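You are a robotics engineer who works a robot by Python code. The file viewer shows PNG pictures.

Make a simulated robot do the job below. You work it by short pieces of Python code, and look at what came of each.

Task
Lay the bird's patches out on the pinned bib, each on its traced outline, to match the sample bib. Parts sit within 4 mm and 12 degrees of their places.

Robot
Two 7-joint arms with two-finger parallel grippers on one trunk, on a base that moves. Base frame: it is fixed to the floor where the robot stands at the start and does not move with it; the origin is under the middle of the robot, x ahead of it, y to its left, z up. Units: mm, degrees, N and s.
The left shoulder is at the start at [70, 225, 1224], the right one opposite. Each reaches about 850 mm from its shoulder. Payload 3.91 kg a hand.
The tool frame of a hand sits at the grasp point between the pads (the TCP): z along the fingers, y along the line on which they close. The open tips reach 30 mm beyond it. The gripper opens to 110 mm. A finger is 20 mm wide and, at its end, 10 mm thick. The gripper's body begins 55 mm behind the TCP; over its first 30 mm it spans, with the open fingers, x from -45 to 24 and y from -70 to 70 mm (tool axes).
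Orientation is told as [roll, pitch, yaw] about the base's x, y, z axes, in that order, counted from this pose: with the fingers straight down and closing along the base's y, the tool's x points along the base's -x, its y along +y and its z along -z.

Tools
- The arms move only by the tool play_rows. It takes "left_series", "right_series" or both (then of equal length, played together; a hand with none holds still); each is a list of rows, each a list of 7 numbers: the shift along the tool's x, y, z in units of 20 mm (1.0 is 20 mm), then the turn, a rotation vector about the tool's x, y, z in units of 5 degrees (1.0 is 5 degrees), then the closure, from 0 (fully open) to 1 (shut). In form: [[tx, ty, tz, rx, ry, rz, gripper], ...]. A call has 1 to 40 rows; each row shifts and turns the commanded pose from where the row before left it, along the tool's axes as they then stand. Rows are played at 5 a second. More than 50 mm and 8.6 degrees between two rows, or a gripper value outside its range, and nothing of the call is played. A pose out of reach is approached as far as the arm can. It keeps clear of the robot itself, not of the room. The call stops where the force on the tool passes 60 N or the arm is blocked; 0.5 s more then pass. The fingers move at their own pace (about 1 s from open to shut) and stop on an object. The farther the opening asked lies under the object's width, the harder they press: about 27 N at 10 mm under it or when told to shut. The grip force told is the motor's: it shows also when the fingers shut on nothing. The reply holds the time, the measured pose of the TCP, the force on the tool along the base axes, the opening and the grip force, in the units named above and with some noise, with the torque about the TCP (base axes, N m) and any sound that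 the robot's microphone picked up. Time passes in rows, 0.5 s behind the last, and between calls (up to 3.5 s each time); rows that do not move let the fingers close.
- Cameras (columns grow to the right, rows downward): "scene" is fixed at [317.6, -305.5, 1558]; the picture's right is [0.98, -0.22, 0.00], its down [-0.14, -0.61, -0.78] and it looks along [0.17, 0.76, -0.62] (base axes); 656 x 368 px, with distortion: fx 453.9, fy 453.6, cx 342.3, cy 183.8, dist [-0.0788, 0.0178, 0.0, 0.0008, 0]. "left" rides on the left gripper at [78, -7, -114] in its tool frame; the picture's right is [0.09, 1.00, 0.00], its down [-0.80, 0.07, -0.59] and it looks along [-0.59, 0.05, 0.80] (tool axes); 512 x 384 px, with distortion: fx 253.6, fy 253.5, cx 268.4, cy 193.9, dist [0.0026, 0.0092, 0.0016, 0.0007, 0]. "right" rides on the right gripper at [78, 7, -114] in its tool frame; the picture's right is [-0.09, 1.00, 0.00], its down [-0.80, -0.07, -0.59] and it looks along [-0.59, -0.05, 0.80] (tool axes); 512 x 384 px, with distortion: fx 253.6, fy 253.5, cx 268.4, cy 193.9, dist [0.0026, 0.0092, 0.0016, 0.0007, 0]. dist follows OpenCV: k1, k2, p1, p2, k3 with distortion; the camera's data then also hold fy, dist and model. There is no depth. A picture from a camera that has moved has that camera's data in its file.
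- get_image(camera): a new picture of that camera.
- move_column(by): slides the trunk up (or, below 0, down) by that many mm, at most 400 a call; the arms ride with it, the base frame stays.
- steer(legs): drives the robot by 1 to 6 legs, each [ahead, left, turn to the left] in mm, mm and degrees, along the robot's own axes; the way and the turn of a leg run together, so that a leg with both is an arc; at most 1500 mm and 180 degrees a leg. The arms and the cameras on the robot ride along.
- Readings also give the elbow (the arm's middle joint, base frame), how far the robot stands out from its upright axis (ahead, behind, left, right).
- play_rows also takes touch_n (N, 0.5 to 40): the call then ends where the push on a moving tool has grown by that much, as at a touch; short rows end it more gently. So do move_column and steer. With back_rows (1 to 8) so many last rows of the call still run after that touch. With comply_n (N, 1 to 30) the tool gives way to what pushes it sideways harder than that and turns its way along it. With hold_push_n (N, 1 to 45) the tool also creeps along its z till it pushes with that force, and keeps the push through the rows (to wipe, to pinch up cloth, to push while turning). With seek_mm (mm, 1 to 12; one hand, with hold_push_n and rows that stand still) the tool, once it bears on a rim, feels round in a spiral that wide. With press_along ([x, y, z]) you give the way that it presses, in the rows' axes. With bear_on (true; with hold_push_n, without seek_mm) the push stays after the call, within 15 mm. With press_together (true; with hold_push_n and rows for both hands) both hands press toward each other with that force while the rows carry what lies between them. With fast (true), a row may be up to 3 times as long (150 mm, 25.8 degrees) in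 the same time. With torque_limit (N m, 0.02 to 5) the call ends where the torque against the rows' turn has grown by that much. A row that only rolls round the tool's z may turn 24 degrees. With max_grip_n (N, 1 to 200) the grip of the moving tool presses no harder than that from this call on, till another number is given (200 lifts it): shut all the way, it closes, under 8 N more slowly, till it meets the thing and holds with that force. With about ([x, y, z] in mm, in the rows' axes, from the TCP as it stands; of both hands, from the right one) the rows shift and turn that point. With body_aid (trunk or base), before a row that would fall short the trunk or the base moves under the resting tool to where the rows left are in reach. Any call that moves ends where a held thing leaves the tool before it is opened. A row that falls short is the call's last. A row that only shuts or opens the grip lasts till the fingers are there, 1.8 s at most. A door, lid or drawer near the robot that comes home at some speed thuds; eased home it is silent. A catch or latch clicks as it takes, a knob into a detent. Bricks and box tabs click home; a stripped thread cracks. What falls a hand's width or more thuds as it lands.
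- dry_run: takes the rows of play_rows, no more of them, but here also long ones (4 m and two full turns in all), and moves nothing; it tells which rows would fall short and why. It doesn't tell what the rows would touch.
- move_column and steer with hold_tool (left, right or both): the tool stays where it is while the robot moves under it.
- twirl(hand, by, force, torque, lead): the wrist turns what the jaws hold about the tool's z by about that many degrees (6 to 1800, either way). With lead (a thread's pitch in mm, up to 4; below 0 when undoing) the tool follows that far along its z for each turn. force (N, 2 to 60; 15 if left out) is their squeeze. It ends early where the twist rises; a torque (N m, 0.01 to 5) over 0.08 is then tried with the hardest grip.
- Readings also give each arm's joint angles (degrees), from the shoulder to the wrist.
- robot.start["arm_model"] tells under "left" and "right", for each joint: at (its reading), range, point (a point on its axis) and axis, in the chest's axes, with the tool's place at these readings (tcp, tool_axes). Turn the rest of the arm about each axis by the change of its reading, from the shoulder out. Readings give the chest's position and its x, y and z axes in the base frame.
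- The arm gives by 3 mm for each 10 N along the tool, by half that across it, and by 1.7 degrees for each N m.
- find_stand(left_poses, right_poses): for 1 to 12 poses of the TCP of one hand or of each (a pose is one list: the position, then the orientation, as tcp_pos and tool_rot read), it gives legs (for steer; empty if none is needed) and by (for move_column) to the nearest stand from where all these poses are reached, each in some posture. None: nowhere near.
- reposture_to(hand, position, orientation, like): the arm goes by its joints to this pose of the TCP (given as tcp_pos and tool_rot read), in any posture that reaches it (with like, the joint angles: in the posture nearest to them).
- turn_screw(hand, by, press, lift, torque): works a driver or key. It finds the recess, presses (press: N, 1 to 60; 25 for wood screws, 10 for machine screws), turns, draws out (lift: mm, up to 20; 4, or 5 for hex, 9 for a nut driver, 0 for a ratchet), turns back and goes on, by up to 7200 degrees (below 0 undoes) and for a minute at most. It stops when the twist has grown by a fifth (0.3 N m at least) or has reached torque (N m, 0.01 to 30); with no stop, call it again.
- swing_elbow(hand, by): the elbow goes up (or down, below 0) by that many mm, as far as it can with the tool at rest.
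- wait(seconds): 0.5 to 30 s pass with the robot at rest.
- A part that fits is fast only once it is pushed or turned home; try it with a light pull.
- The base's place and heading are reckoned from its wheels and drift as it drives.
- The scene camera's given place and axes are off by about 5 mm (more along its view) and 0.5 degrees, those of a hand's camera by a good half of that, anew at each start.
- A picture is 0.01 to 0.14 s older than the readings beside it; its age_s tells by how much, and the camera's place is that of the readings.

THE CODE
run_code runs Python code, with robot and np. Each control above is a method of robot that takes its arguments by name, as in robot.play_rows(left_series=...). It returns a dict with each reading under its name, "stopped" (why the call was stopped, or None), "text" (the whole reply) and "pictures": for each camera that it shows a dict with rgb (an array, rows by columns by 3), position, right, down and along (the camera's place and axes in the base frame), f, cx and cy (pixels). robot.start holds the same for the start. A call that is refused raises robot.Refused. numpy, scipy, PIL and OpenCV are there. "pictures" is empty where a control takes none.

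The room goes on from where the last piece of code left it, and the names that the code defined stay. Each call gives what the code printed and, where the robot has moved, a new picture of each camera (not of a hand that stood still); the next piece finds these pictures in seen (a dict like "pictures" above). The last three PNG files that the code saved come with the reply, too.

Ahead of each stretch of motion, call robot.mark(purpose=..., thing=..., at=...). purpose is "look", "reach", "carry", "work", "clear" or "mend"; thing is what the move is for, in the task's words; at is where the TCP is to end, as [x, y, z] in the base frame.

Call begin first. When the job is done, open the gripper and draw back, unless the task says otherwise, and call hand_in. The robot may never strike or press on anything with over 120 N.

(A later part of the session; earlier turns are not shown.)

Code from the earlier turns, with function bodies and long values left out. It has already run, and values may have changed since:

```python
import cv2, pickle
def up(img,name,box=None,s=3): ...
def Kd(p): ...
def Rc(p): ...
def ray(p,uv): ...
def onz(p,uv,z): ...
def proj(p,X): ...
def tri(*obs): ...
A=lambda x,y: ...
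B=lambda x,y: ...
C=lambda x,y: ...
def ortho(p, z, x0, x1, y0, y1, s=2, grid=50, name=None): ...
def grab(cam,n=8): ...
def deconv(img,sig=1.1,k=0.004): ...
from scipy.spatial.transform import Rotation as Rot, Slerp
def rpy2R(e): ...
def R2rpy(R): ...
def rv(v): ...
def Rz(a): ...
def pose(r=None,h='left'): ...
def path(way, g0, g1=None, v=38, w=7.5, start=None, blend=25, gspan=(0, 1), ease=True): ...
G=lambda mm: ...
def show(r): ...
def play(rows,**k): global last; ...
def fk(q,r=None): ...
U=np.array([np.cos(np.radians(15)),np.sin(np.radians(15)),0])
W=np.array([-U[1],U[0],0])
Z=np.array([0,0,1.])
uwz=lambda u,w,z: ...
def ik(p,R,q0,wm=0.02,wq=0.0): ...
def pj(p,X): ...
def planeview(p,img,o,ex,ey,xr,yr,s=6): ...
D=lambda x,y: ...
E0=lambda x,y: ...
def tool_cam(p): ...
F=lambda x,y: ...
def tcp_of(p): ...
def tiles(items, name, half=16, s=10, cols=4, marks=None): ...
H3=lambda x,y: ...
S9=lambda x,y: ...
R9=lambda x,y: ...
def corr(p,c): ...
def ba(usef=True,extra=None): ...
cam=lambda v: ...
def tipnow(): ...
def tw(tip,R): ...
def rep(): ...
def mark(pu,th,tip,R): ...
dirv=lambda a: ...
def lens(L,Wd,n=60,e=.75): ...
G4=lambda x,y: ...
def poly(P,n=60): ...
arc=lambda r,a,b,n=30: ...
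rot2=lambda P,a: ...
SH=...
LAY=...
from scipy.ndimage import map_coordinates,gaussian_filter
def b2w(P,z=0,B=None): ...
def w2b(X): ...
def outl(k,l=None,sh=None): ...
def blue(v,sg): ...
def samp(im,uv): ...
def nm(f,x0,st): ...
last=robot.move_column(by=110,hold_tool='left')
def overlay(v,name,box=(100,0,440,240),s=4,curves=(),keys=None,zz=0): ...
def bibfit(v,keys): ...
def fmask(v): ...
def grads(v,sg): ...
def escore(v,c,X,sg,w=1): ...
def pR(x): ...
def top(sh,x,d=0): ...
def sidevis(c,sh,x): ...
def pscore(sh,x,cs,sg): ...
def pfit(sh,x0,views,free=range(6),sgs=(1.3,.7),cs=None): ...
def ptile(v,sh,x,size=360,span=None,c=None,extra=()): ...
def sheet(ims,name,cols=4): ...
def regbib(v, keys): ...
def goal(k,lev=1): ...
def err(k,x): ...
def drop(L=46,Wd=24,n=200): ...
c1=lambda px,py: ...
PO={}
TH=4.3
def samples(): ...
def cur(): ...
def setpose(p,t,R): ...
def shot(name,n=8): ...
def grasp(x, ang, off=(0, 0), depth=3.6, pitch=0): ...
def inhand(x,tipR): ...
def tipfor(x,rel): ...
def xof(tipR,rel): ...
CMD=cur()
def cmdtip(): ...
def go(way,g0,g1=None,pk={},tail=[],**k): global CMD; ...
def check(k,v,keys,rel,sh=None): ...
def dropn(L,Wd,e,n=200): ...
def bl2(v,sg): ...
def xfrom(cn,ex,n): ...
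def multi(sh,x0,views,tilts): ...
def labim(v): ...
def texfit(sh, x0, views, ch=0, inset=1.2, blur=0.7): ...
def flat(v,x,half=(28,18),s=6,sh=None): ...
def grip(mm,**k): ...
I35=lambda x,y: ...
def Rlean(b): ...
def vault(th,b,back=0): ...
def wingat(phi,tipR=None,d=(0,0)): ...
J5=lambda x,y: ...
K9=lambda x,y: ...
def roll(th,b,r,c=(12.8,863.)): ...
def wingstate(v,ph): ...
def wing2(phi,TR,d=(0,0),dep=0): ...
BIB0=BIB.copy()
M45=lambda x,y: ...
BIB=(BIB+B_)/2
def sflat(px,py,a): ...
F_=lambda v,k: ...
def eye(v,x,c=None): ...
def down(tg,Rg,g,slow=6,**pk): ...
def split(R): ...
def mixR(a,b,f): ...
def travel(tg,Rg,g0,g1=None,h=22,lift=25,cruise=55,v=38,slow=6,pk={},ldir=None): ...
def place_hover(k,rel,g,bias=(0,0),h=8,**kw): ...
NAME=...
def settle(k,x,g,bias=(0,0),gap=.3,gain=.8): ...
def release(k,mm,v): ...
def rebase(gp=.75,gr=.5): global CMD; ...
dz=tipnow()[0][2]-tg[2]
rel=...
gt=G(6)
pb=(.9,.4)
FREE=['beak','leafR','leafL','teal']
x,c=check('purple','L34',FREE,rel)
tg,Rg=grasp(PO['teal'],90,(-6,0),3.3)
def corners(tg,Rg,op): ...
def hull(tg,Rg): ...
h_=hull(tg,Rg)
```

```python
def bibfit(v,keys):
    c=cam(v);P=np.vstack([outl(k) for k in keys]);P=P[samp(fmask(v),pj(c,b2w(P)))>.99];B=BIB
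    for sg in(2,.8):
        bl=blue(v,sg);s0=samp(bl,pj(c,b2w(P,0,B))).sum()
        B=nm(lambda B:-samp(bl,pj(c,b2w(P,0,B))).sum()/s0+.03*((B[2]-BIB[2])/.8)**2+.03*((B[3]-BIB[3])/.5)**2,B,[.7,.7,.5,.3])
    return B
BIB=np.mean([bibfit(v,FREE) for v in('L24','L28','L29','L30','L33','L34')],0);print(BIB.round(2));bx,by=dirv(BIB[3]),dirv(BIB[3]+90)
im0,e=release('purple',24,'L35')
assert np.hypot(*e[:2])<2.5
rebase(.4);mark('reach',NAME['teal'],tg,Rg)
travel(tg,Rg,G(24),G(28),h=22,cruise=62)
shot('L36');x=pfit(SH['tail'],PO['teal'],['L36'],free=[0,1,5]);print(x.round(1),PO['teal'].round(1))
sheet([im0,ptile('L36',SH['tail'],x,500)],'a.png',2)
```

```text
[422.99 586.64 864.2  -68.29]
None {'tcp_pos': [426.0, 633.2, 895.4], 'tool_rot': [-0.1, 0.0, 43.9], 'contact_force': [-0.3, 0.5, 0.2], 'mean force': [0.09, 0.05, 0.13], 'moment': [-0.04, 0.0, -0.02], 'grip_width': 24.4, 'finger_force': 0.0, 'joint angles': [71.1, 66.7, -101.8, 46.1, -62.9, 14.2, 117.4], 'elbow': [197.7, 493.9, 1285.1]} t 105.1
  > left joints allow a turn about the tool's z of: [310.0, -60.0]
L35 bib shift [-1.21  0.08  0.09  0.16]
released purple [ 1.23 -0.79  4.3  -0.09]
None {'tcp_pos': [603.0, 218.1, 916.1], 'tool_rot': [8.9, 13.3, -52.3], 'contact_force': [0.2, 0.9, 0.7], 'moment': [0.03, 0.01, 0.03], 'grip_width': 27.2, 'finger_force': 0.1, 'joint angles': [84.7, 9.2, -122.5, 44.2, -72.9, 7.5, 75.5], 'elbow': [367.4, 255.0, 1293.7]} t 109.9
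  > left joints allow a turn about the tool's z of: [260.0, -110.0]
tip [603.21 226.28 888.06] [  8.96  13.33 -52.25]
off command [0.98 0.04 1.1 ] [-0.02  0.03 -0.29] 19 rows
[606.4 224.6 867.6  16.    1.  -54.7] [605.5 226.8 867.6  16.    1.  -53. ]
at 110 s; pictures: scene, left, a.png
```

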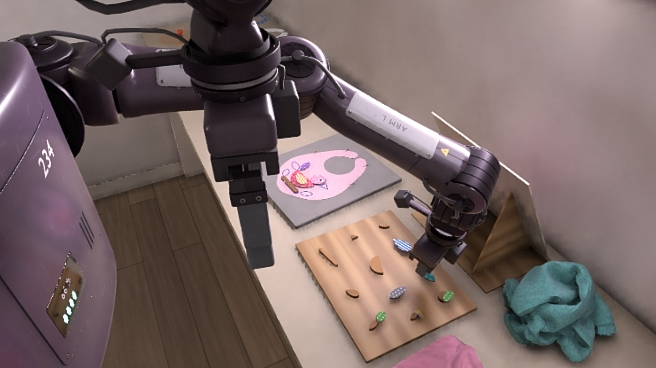

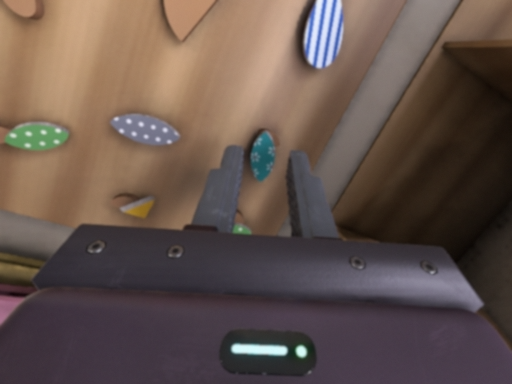

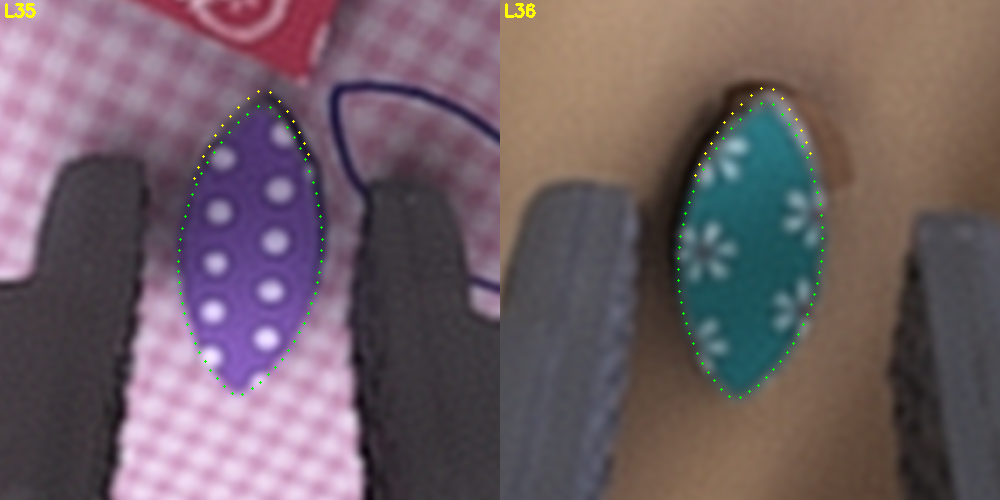

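```python
xg={v:pfit(SH['tail'],[534.5,195.5,870.3,0,0,22],[v],free=[0,1,5],sgs=(2,1.2,.7)) for v in('L3','L10','L11','L36')}
for v in xg:print(v,xg[v].round(1))
def shifted(v,d):
    c=dict(cam(v));c['position']=c['position']+np.r_[d[:2],0];return c
cs={v:shifted(v,xg['L36'][:2]-xg[v][:2]) for v in xg}
def redspot(v,X,c):
    uv=pj(c,X);lab=labim(v)[0];yy,xx=np.indices(lab.shape[:2]);m=(xx-uv[0])**2+(yy-uv[1])**2<36;a=gaussian_filter(lab[...,1],1.);i=np.argmax(np.where(m,a,-99));u=np.array([xx.ravel()[i],yy.ravel()[i]])
    m=(xx-u[0])**2+(yy-u[1])**2<5;w_=np.clip(a-a[m].min(),0,None)*m;return np.array([(xx*w_).sum(),(yy*w_).sum()])/w_.sum()
for loc in((0,-4.6),(-6.5,7),(-13,-4.6)):
    X=top(np.array([loc]),x)[0];print(loc,X.round(1),tri(*[(cs[v],redspot(v,X,cs[v])) for v in cs]))
x6=pfit(SH['tail'],x,list(cs),cs=cs);print(x6.round(1),top(SH['tail'],x6,TH)[:,2].min().round(1))
xl=pfit(SH['leaf'],PO['leaf1'],list(cs),cs=cs);print('leaf1',xl.round(1),top(SH['leaf'],xl,TH)[:,2].min().round(1))
xk=pfit(SH['beak'],PO['beak'],['L10','L11','L36'],cs={v:cs[v] for v in('L10','L11','L36')});print('beak',xk.round(1),top(SH['beak'],xk,TH)[:,2].min().round(1))
sheet([ptile(v,SH['tail'],x6,340,c=cs[v]) for v in cs]+[ptile(v,SH['leaf'],xl,340,c=cs[v]) for v in cs]+[ptile(v,SH['beak'],xk,340,c=cs[v]) for v in('L10','L11','L36')],'a.png',4)
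```

```text
L3 [533.6 194.7 870.3   0.    0.   24.6]
L10 [535.  194.1 870.3   0.    0.   24.5]
L11 [535.7 194.3 870.3   0.    0.   24.5]
L36 [536.2 194.  870.3   0.    0.   24.8]
(0, -4.6) [602.7 222.  866.9] (array([600.4, 221.5, 868.9]), [2.2, 1.8, 1.9, 2.6])
(-6.5, 7) [608.4 233.6 870.1] (array([608.3, 236.4, 872.2]), [0.6, 0.9, 1.0, 1.4])
(-13, -4.6) [595.2 232.2 870. ] (array([592.1, 231.1, 872.2]), [1.0, 0.3, 1.1, 1.7])
[606.  225.4 867.6  17.7   1.1 -55.2] 858.2
leaf1 [491.6 151.1 867.1  -0.8  24.2  40.7] 858.3
beak [ 560.9  140.8  867.2    5.6   44.8 -168.7] 857.4
at 110 s; pictures: a.png
```

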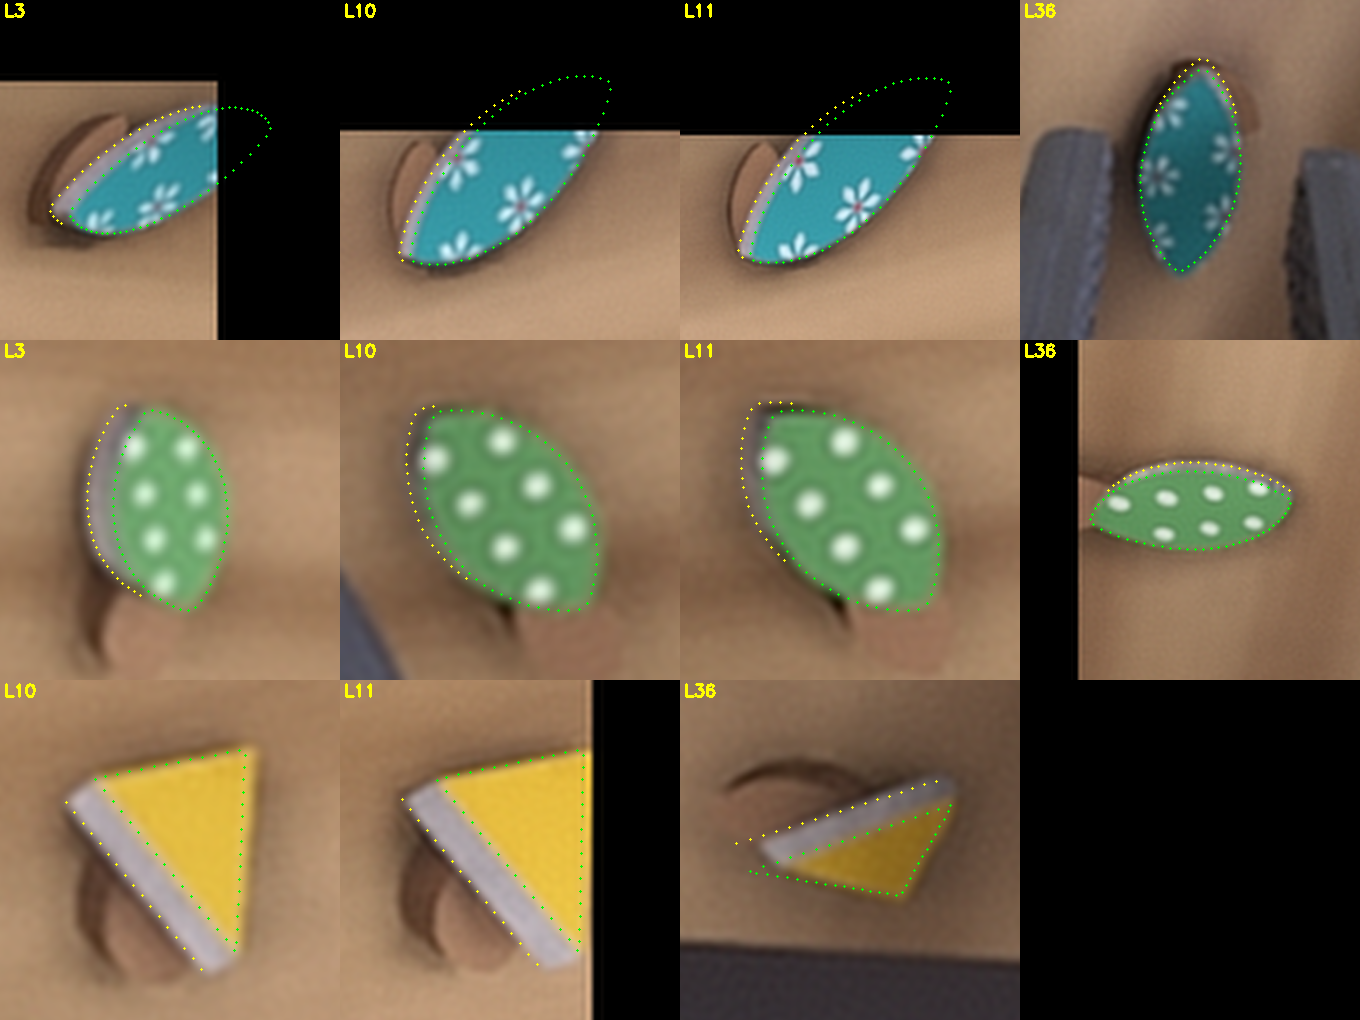

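```python
rebase(.6);PO['teal']=np.array([606.1,225.3,867.9,17.5,1.1,-55]);PO['leaf1']=xl
tg,Rg=grasp(PO['teal'],90,(-6.3,0),3.6);print(corners(tg,Rg,27)[:,2].round(1));down(tg,Rg,G(28),touch_n=3.);print('target',tg.round(1))
dz=(tipnow()[0]-tg)@-Rg[:,2]
if dz<1.2:
    grip(6,max_grip_n=7)
    shot('L37');x=pfit(SH['tail'],PO['teal'],['L37'],free=[0,1,5]);t,R=rep();rel=inhand(x,(t,R));print(x.round(1),rel[0].round(1))
    sheet([ptile('L37',SH['tail'],x,500)],'a.png',1)
```

```text
[861.4 859.8 866.5 865.  865.6 867.2 870.8 872.3]
None {'tcp_pos': [602.0, 222.0, 895.9], 'tool_rot': [9.5, 14.8, -53.6], 'contact_force': [0.7, -0.2, -0.2], 'moment': [0.02, 0.0, -0.01], 'grip_width': 27.2, 'finger_force': 0.0, 'joint angles': [81.8, 7.0, -124.3, 40.0, -71.5, 7.3, 73.5], 'elbow': [364.2, 244.5, 1276.0]} t 111.7
  > left joints allow a turn about the tool's z of: [260.0, -110.0]
tip [601.99 231.05 867.22] [  9.52  14.73 -53.56]
off command [-0.45 -0.25  1.13] [-0.04 -0.24  0.17] 7 rows
target [602.4 231.3 866.1]
None {'tcp_pos': [600.3, 222.3, 894.2], 'tool_rot': [9.2, 14.7, -53.6], 'contact_force': [-0.1, -0.3, 0.4], 'mean force': [-0.01, 0.08, -0.07], 'moment': [0.02, 0.0, 0.01], 'grip_width': 16.1, 'finger_force': 7.4, 'joint angles': [81.6, 6.7, -124.4, 39.2, -71.5, 7.8, 73.0], 'elbow': [364.8, 244.7, 1277.2]} t 113.1
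  > left joints allow a turn about the tool's z of: [260.0, -110.0]
tip [601.54 231.2  866.37] [  9.2   14.67 -53.63]
[605.5 224.6 867.9  17.5   1.1 -52.9] [-7.  -0.1 -3.5]
at 113 s; pictures: scene, left, a.png
```

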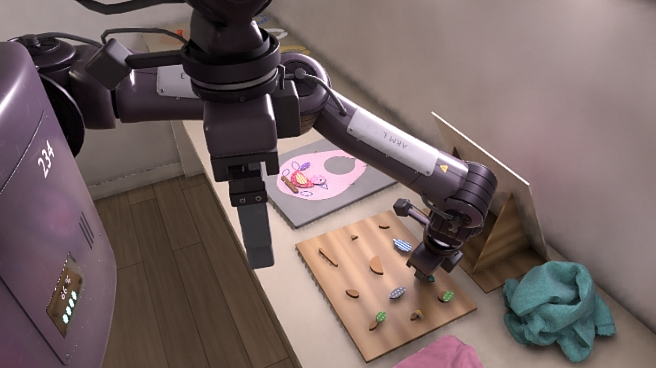

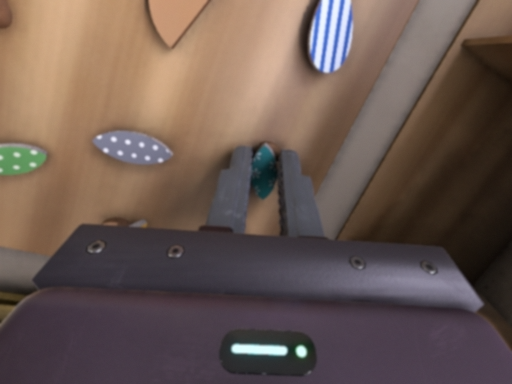

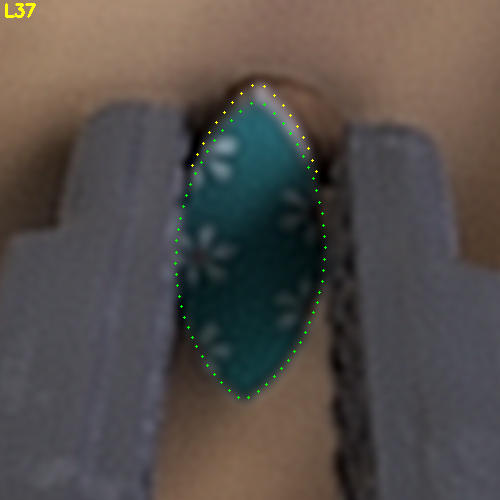

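```python
tb=(-.4,-.7);place_hover('teal',rel,gt,tb,h=10)
FREE=['beak','leafR','leafL']
x,c=check('teal','L38',FREE,rel)
for k in('body','purple','head'):print(k,err(k,pfit(SH[LAY[k][0]],goal(k),['L38'],free=[0,1],cs={'L38':c})))
overlay('L38','a.png',(130,60,400,240),5,curves=[top(SH['tail'],xof(tipnow(),rel))],keys=FREE+['teal']);
```

```text
None {'tcp_pos': [401.5, 655.1, 904.2], 'tool_rot': [-0.3, -0.2, -85.3], 'contact_force': [-0.3, -0.8, -0.3], 'moment': [-0.01, -0.01, 0.01], 'grip_width': 16.1, 'finger_force': 7.1, 'joint angles': [82.2, 69.2, -121.9, 49.4, -56.8, 22.1, -7.6], 'elbow': [188.5, 500.6, 1304.2]} t 118.1
  > left joints allow a turn about the tool's z of: [170.0, -200.0]
tip [401.72 654.44 874.24] [ -0.27  -0.28 -85.28]
off command [-1.76  0.69 -0.76] [-0.08  0.08 -0.03] 19 rows
L38 bib shift [-1.3  -1.52 -0.    0.  ]
predicted [-2.66 -0.26 13.56 -0.03] seen [-2.12 -0.11 13.56  0.64]
body [1.07 0.57 4.3  0.  ]
purple [-0.95  0.19  4.3   0.  ]
head [0.  0.  4.3 0. ]
at 118 s; pictures: scene, left, a.png
```

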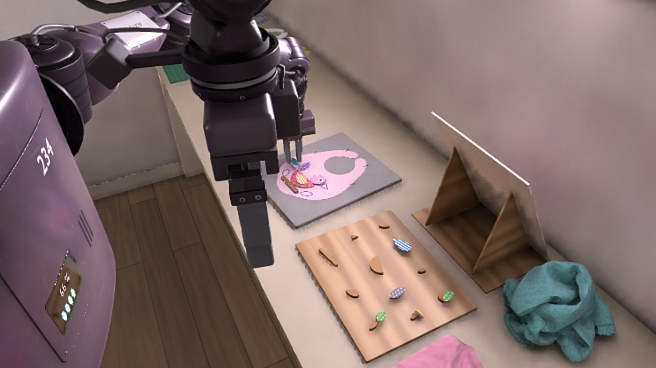

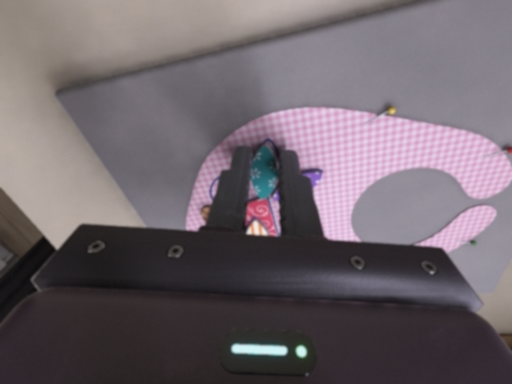

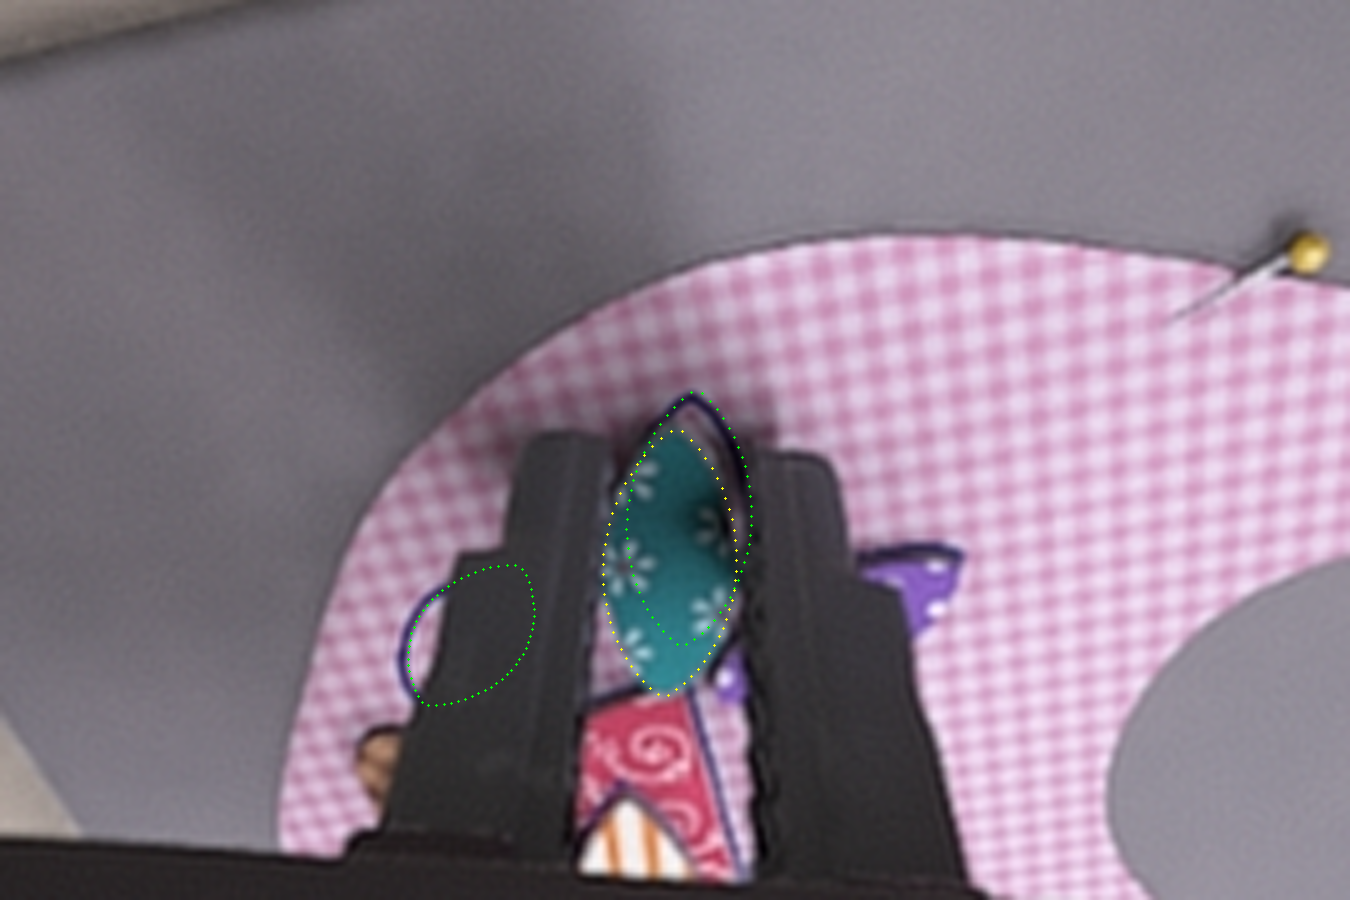

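```python
x=pfit(SH['tail'],xof(tipnow(),rel),['L38'],free=[0,1,5]);x[:2]-=[-.85,-.3];print(err('teal',x))
settle('teal',x,gt,tb,gain=.7,gap=.5)
shot('L39');x=pfit(SH['tail'],xof(tipnow(),rel),['L39'],free=[0,1,5]);print(err('teal',x))
overlay('L39','a.png',(130,60,400,240),5,curves=[top(SH['tail'],x)],keys=FREE+['teal','purple','body']);
```

```text
[-1.15 -0.98 13.55  0.64]
None {'tcp_pos': [401.9, 653.8, 894.3], 'tool_rot': [-0.3, -0.3, -85.3], 'contact_force': [0.3, 1.2, -0.1], 'moment': [0.04, 0.0, 0.02], 'grip_width': 16.1, 'finger_force': 7.0, 'joint angles': [80.6, 68.6, -121.6, 48.9, -55.5, 22.4, -6.9], 'elbow': [190.6, 498.1, 1299.1]} t 119.8
  > left joints allow a turn about the tool's z of: [170.0, -200.0]
tip [402.26 653.01 865.45] [ -0.34  -0.31 -85.23]
off command [-1.61 -0.32 -0.79] [-0.12  0.15  0.02] 7 rows
[-0.01 -1.81  4.77  0.71]
at 120 s; pictures: scene, left, a.png
```

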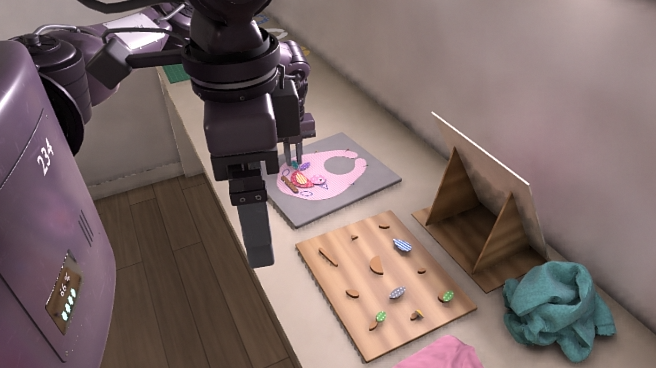

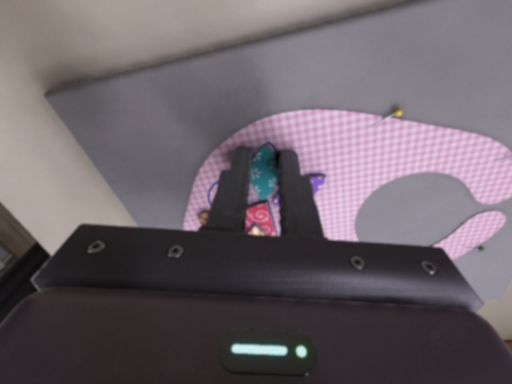

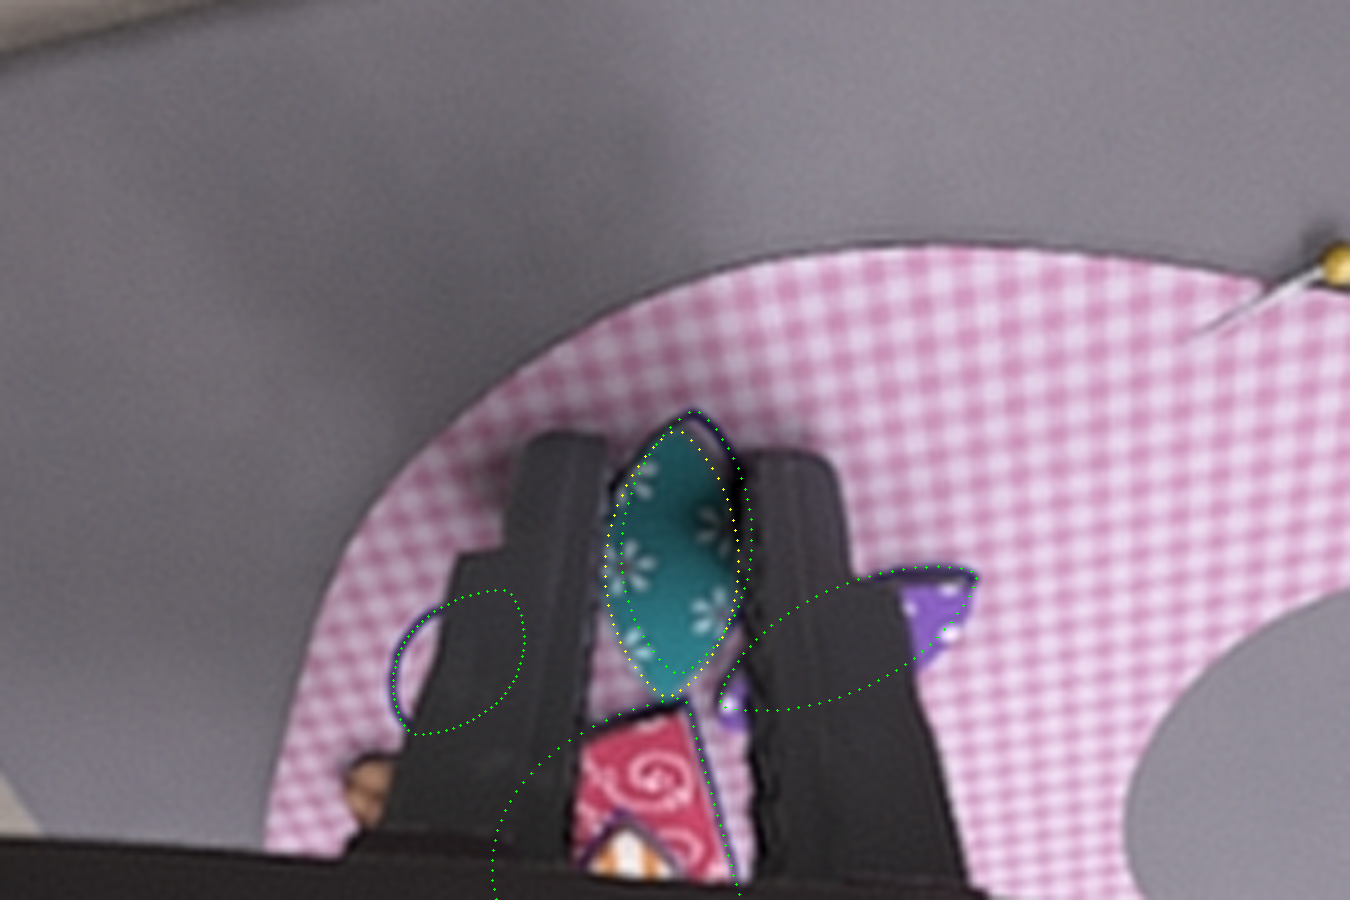

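```python
t,R=cmdtip();mark('clear',NAME['teal'],t+25*Z,R);grip(21.5,max_grip_n=10)
shot('L40',5);x=pfit(SH['tail'],goal('teal')-np.r_[1.5*by,0,0,0],['L40'],free=[0,1,5]);e=err('teal',x);print(e);im0=ptile('L40',SH['tail'],x,500,span=55,extra=[b2w(outl(k)) for k in('teal','purple','leafL')])
sheet([im0],'a.png',1)
assert np.hypot(*e[:2])<3
rebase(.4);PO['leaf2'][:2]=[625,164.3]
tg,Rg=grasp(PO['leaf2'],270,(0,0),3.3);print(R2rpy(Rg));h_=hull(tg,Rg);print(h_[np.argsort(-h_[:,0])[:3]]);mark('reach',NAME['leafL'],tg,Rg)
travel(tg,Rg,G(21.5),G(28),h=20,cruise=62)
shot('L41');x=pfit(SH['leaf'],PO['leaf2'],['L41'],free=[0,1,5]);print(x.round(1),PO['leaf2'].round(1))
overlay('L41','b.png',(0,0,512,245),3,curves=[top(SH['leaf'],x)],keys=[]);
```

```text
None {'tcp_pos': [401.7, 653.9, 894.1], 'tool_rot': [0.1, -0.5, -85.2], 'contact_force': [0.1, 0.0, -0.2], 'mean force': [0.13, 0.15, 0.41], 'moment': [-0.01, 0.01, -0.03], 'grip_width': 21.2, 'finger_force': 0.0, 'joint angles': [80.5, 69.0, -121.3, 49.2, -55.1, 22.4, -6.9], 'elbow': [190.4, 500.5, 1299.3]} t 120.8
  > left joints allow a turn about the tool's z of: [170.0, -200.0]
[ 0.12 -2.32  4.3   0.22]
[ 0.  0. 37.]
[[ 724.  -36. 1137.]
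 [ 724.  -36. 1027.]
 [ 715.  -53.  952.]]
None {'tcp_pos': [622.9, 164.0, 913.9], 'tool_rot': [0.1, 0.1, 36.9], 'contact_force': [0.3, 0.2, -0.1], 'moment': [0.02, -0.03, -0.01], 'grip_width': 27.2, 'finger_force': 0.0, 'joint angles': [77.3, 9.5, -99.0, 33.2, -73.4, 2.1, 151.9], 'elbow': [360.9, 254.2, 1261.0]} t 126.2
  > left joints allow a turn about the tool's z of: [360.0, -30.0]
tip [624.1  164.19 884.89] [ 0.12  0.06 36.87]
off command [-0.9  -0.11 -2.11] [ 0.05  0.12 -0.13] 22 rows
[ 626.2  163.9  870.3    0.     0.  -142.2] [ 625.   164.3  870.3    0.     0.  -143. ]
at 126 s; pictures: scene, left, a.png, b.png
```

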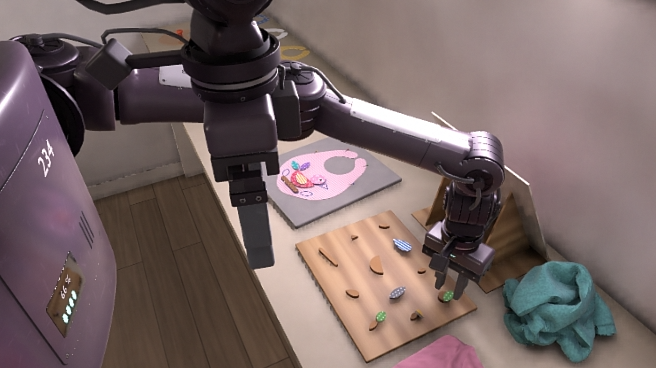

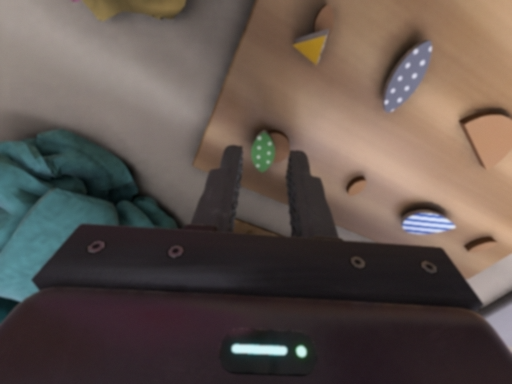

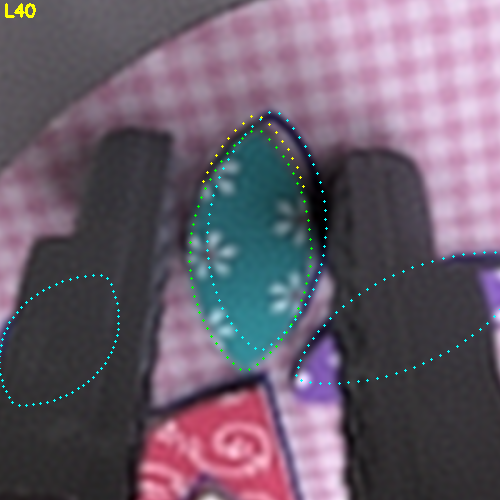

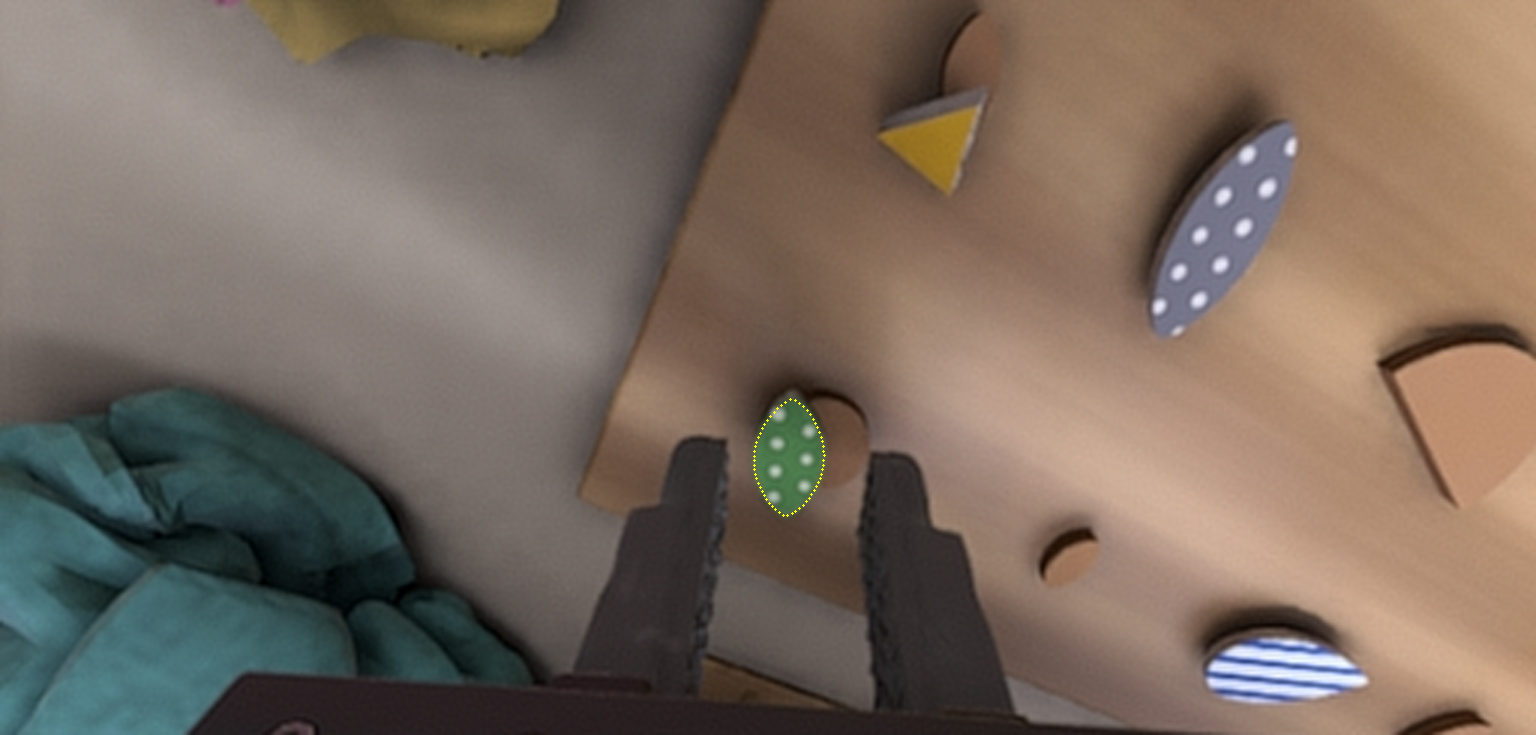

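```python
rebase(.75);PO['leaf2'][[0,1,5]]=[626,164,-142.3]
tg,Rg=grasp(PO['leaf2'],270,(0,0),3.1);tg=tg+.9*Rg[:,1];down(tg,Rg,G(28),touch_n=2.5);print('target',tg.round(1))
dz=(tipnow()[0]-tg)@-Rg[:,2]
if -1<dz<1.0 and not last['stopped']:
    grip(5,max_grip_n=7)
    shot('L42');x=pfit(SH['leaf'],PO['leaf2'],['L42'],free=[0,1,5]);t,R=rep();rel=inhand(x,(t,R));print(x.round(1),rel[0].round(1))
    sheet([ptile('L42',SH['leaf'],x,500)],'a.png',1)
```

```text
None {'tcp_pos': [624.9, 162.7, 895.1], 'tool_rot': [0.2, 0.1, 37.2], 'contact_force': [-0.3, 0.0, -0.3], 'moment': [0.0, 0.0, -0.01], 'grip_width': 27.2, 'finger_force': 0.0, 'joint angles': [75.3, 6.2, -100.3, 26.7, -71.6, 3.7, 149.7], 'elbow': [361.2, 238.2, 1252.4]} t 128.2
  > left joints allow a turn about the tool's z of: [350.0, -30.0]
tip [625.71 163.99 865.68] [ 0.15  0.14 37.28]
off command [ 0.26 -0.72 -1.52] [ 0.04  0.2  -0.42] 7 rows
target [625.4 164.7 867.2]
at 128 s; pictures: scene, left
```

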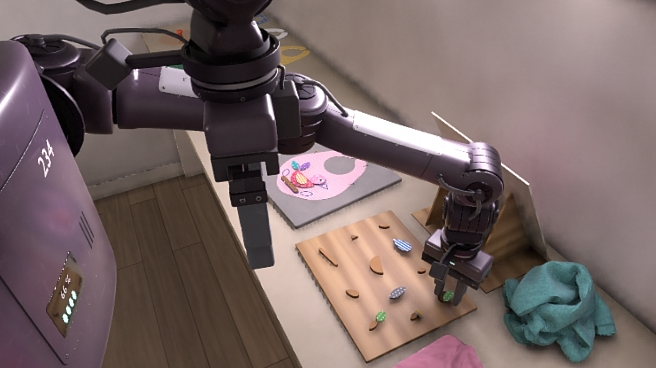

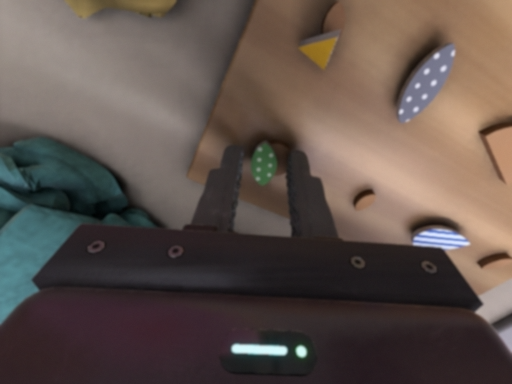

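```python
gl_=G(5);t,R=cmdtip()
play([[0,0,-.7/20,0,0,0,G(28)],[0,0,0,0,0,0,gl_]],max_grip_n=7);CMD=tw(t+.7*Z,R)
shot('L42');x=pfit(SH['leaf'],PO['leaf2'],['L42'],free=[0,1,5]);t,R=rep();rel=inhand(x,(t,R));print(x.round(1),rel[0].round(1))
sheet([ptile('L42',SH['leaf'],x,500)],'a.png',1)
def clearance(k,rel,op,bias=(0,0),others={'body':(0.3,-.3),'branch':(-1.8,0),'teal':(0,-2),'head':(-1.2,-.2)}):
    gl=goal(k);gl[:3]+=bias[0]*bx+bias[1]*by;tp,Rp=tipfor(gl,rel);P=w2b(np.array([tp+Rp@[a,s*b,0] for s in(-1,1) for a in np.linspace(-10,10,21) for b in np.linspace(op/2,op/2+10,11)]))
    return {o_:round(min(-cv2.pointPolygonTest((outl(o_)+d).astype('f4'),(float(a),float(b)),True) for a,b in P),1) for o_,d in others.items()}
print(clearance('leafL',rel,15),clearance('leafL',rel,19))
```

```text
None {'tcp_pos': [624.3, 164.0, 898.0], 'tool_rot': [0.3, 0.1, 37.6], 'contact_force': [-0.9, -0.5, -0.1], 'moment': [0.0, 0.01, 0.01], 'grip_width': 15.1, 'finger_force': 6.9, 'joint angles': [75.4, 7.0, -99.7, 28.2, -71.7, 2.7, 150.7], 'elbow': [360.4, 242.9, 1251.6]} t 129.8
  > left joints allow a turn about the tool's z of: [350.0, -30.0]
tip [625.25 164.75 868.01] [ 0.22 -0.02 37.68]
[ 625.8  165.2  870.3    0.     0.  -141.6] [-0.7  0.1 -2.3]
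{'body': 1.3, 'branch': 10.4, 'teal': 5.9, 'head': 51.5} {'body': -0.7, 'branch': 11.3, 'teal': 5.1, 'head': 49.5}
at 130 s; pictures: scene, left, a.png
```

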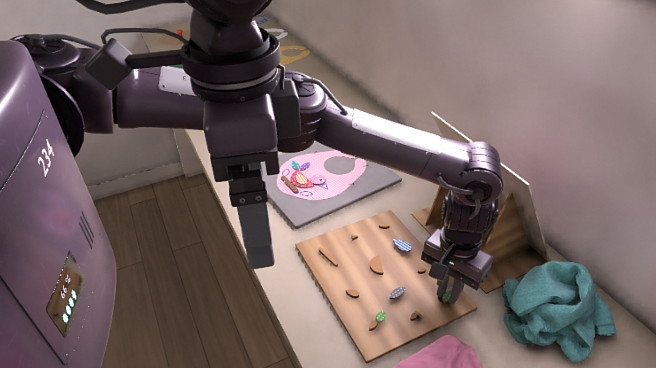

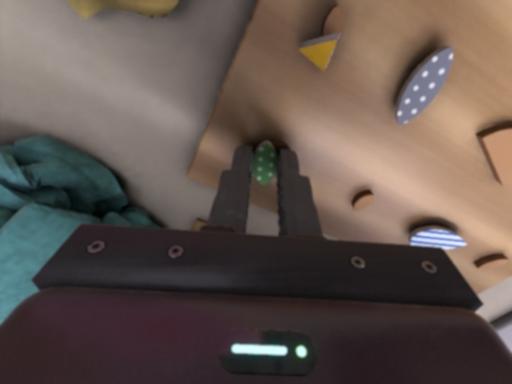

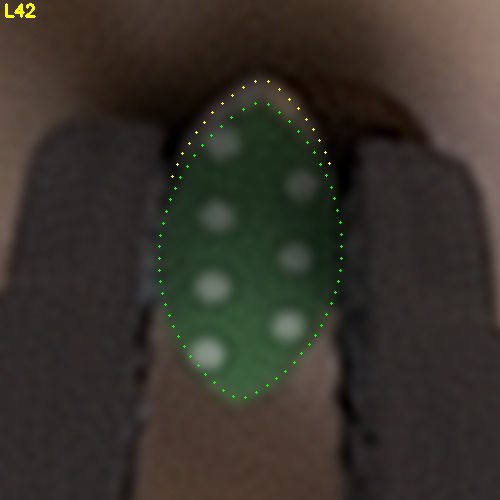

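```python
def rimpts(v,B):
    c=cam(v);lab,m,_=labim(v);ths=np.arange(130,411,2.);rs=np.arange(70,125,.2);out=[]
    for th in ths:
        P=np.array([0,20.])+rs[:,None]*dirv(th)[:2];uv=pj(c,b2w(P,-.3,B));a=samp(lab[...,1],uv);mm=samp(m,uv);d=-gaussian_filter(np.clip(a,-5,14),3,order=1)
        pink=np.where((a>9)&(mm>.99))[0]
        if len(pink)==0 or pink[-1]>len(rs)-20 or pink[-1]<15 or mm[pink[-1]-12:pink[-1]+15].min()<.99: out.append(np.nan);continue
        i=pink[-1];j=i-6+np.argmax(d[i-6:i+7]);out.append(rs[j])
    return ths,np.array(out)
Bn=BIB.copy();RR=[]
BIB=BIB0.copy()
for v in('L5','L6','L7','L9'):RR.append(rimpts(v,bibfit(v,['head','beak','teal','purple','leafL','leafR','body']))[1])
for v in('L12','L13','L14'):RR.append(rimpts(v,bibfit(v,['head','beak','teal','purple']))[1])
BIB=Bn
for v in('L23','L24','L28','L29'):ths,r_=rimpts(v,bibfit(v,['beak','teal','purple','leafL','leafR']+(['head'] if v<'L25' else [])));RR.append(r_)
RR=np.array(RR);ok=np.isfinite(RR).sum(0)>=2;rm=np.nanmedian(RR[:,ok],0);print(ok.sum(),np.nanmedian(np.abs(RR[:,ok]-rm)).round(2))
RIM=np.array([0,20.])+rm[:,None]*np.c_[np.cos(np.radians(ths[ok])),np.sin(np.radians(ths[ok]))];RIMR=np.full(len(ths),np.nan);RIMR[ok]=rm
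def rimfit(v):
    B=BIB.copy()
    for it in range(3):
        th,r_=rimpts(v,B);d=r_-RIMR;k=np.isfinite(d)&(np.abs(np.nan_to_num(d,nan=9))<(4 if it==0 else 1.5))
        A_=np.c_[np.cos(np.radians(th[k])),np.sin(np.radians(th[k]))];s=np.linalg.lstsq(np.r_[A_,np.eye(2)*.7],np.r_[d[k],0,0],rcond=None)[0];B[:2]+=rot2(s[None],B[3])[0]
    return B
for v in('L28','L33','L35','L38','L39','L40'):print(v,(rimfit(v)-BIB).round(2),(bibfit(v,['beak','leafL','leafR']+(['teal'] if v<'L36' else []))-BIB).round(2))
def regbib(v,keys):
    B=rimfit(v);q=dict(cam(v));q['position']=q['position']-(B-BIB)[:3];print(v,'bib shift',(B-BIB).round(2));return q,B
lb=(-.8,-.8);place_hover('leafL',rel,gl_,lb,h=10)
x,c=check('leafL','L43',FREE,rel)
for k in('body','purple','teal','branch'):print(k,err(k,pfit(SH[LAY[k][0]],goal(k),['L43'],free=[0,1,5],cs={'L43':c})))
overlay('L43','a.png',(130,60,430,240),4.5,curves=[top(SH['leaf'],xof(tipnow(),rel))],keys=FREE+['teal','purple']);
```

```text
139 0.2
L28 [ 0.2  -0.07  0.    0.  ] [ 0.35 -0.17  0.17  0.11]
L33 [0.11 1.24 0.   0.  ] [-0.16  0.68 -0.18 -0.13]
L35 [-0.24  0.39  0.    0.  ] [-1.21  0.08  0.09  0.16]
L38 [-0.76 -1.08  0.    0.  ] [-1.3  -1.52 -0.    0.  ]
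code59:6: RuntimeWarning: invalid value encountered in scalar divide
  B=nm(lambda B:-samp(bl,pj(c,b2w(P,0,B))).sum()/s0+.03*((B[2]-BIB[2])/.8)**2+.03*((B[3]-BIB[3])/.5)**2,B,[.7,.7,.5,.3])
L39 [-0.01 -0.71  0.    0.  ] [0. 0. 0. 0.]
L40 [-0.12 -0.74  0.    0.  ] [0. 0. 0. 0.]
None {'tcp_pos': [376.9, 622.8, 906.3], 'tool_rot': [0.1, 0.1, -114.5], 'contact_force': [0.4, -0.7, -0.6], 'moment': [0.02, 0.03, 0.0], 'grip_width': 15.1, 'finger_force': 6.7, 'joint angles': [92.5, 78.5, -128.4, 67.1, -56.1, 13.6, -31.8], 'elbow': [144.9, 516.5, 1320.8]} t 135.8
  > left joints allow a turn about the tool's z of: [140.0, -210.0]
tip [376.13 623.37 876.58] [   0.11    0.07 -114.43]
off command [ 0.56 -0.55  0.37] [0.13 0.06 0.11] 25 rows
L43 bib shift [ 0.41 -0.32  0.    0.  ]
predicted [-0.55 -0.77 14.67  0.11] seen [-0.48 -0.86 14.67  0.24]
body [-0.68  0.33  4.3   0.48]
purple [-0.28 -0.44  4.3   0.5 ]
teal [-0.3  -1.9   4.3   0.99]
branch [-1.11  1.2   4.3   1.53]
at 136 s; pictures: scene, left, a.png
```

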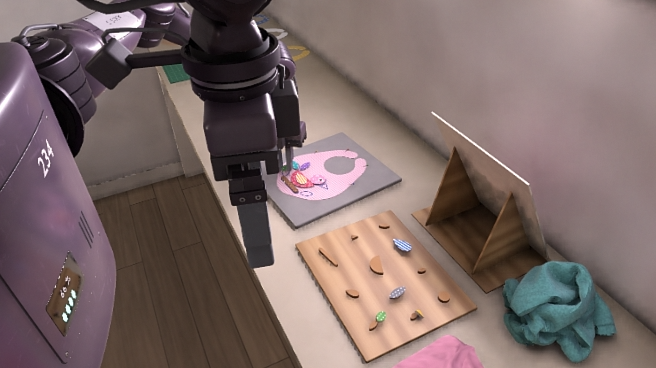

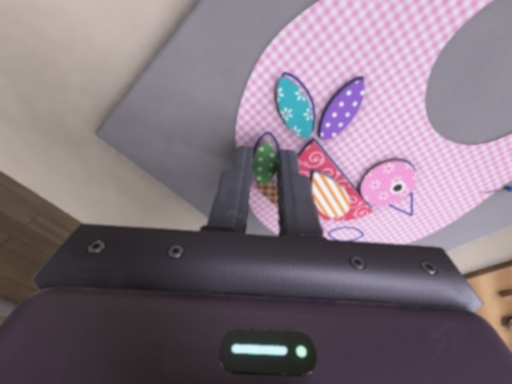

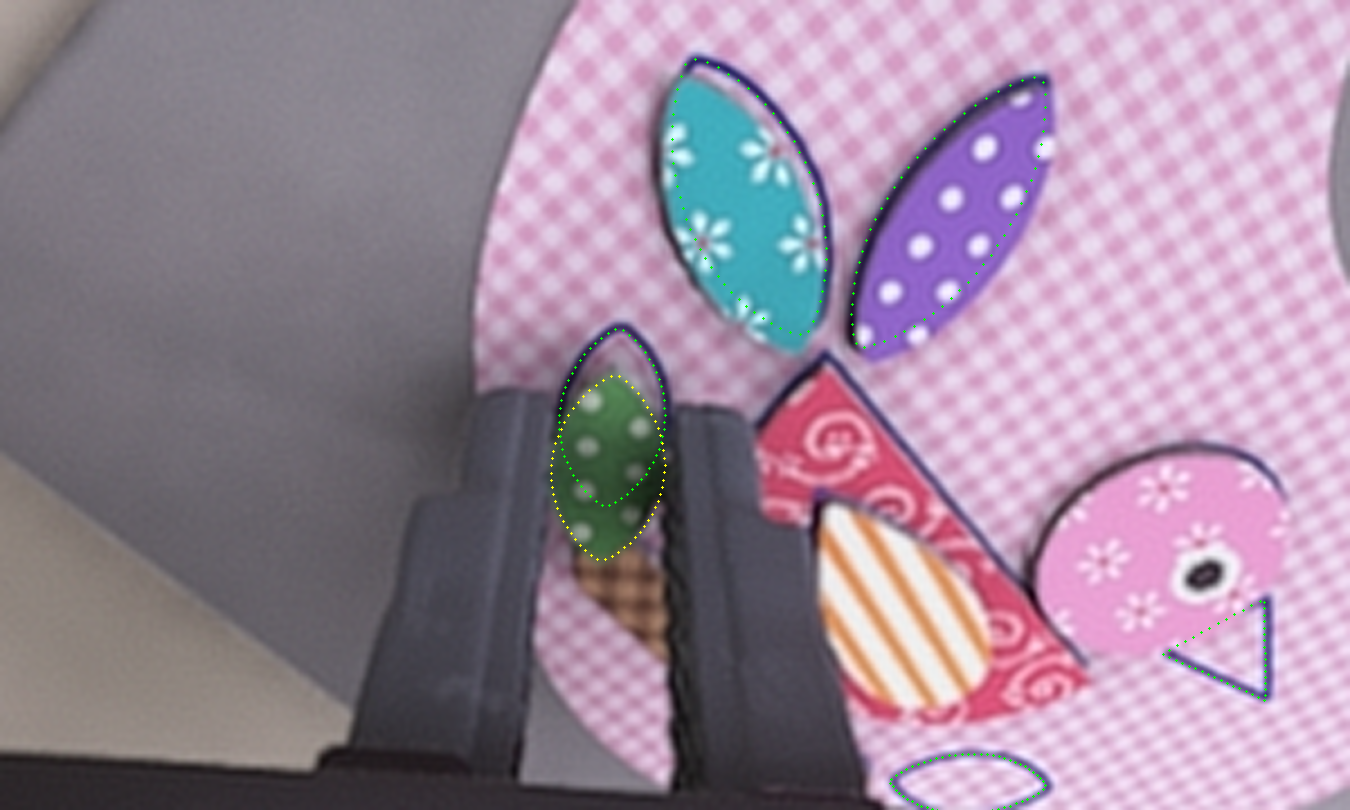

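```python
settle('leafL',x,gl_,(-1.,-.6),gain=.7,gap=.6)
x,c=check('leafL','L44',FREE,rel)
print(PO['leaf1'].round(1))
for ang in(90,270):
    tg,Rg=grasp(PO['leaf1'],ang,(-4,0),3.3);h_=hull(tg,Rg);print(split(Rg),corners(tg,Rg,23)[:,2].round(1),h_[np.argmax(h_[:,0])],h_[:,2].min())
```

```text
None {'tcp_pos': [374.7, 623.7, 897.3], 'tool_rot': [0.1, 0.1, -114.5], 'contact_force': [-0.5, 0.0, -0.5], 'moment': [-0.01, 0.04, 0.01], 'grip_width': 15.1, 'finger_force': 6.4, 'joint angles': [90.5, 77.5, -128.6, 66.1, -54.1, 14.5, -31.1], 'elbow': [152.0, 511.0, 1317.2]} t 137.7
  > left joints allow a turn about the tool's z of: [140.0, -210.0]
tip [374.37 624.03 867.53] [   0.14    0.08 -114.48]
off command [-1.23 -0.29  1.09] [0.12 0.03 0.06] 7 rows
L44 bib shift [-0.71 -1.    0.    0.  ]
predicted [-2.04 -0.86  5.61  0.06] seen [-2.13 -0.87  5.61 -0.46]
[491.6 151.1 867.1  -0.8  24.2  40.7]
(array([-0.81560304, 24.15840201]), np.float64(40.70934747208531)) [859.2 856.7 865.6 863.  865.1 867.7 871.5 874.1] [ 690.  -34. 1077.] 910.0
(array([-0.81560304, 24.15840201]), np.float64(-139.2906525279147)) [871.5 874.1 865.1 867.7 865.6 863.  859.2 856.7] [ 690.  -34. 1077.] 917.0
at 138 s; pictures: scene, left
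```

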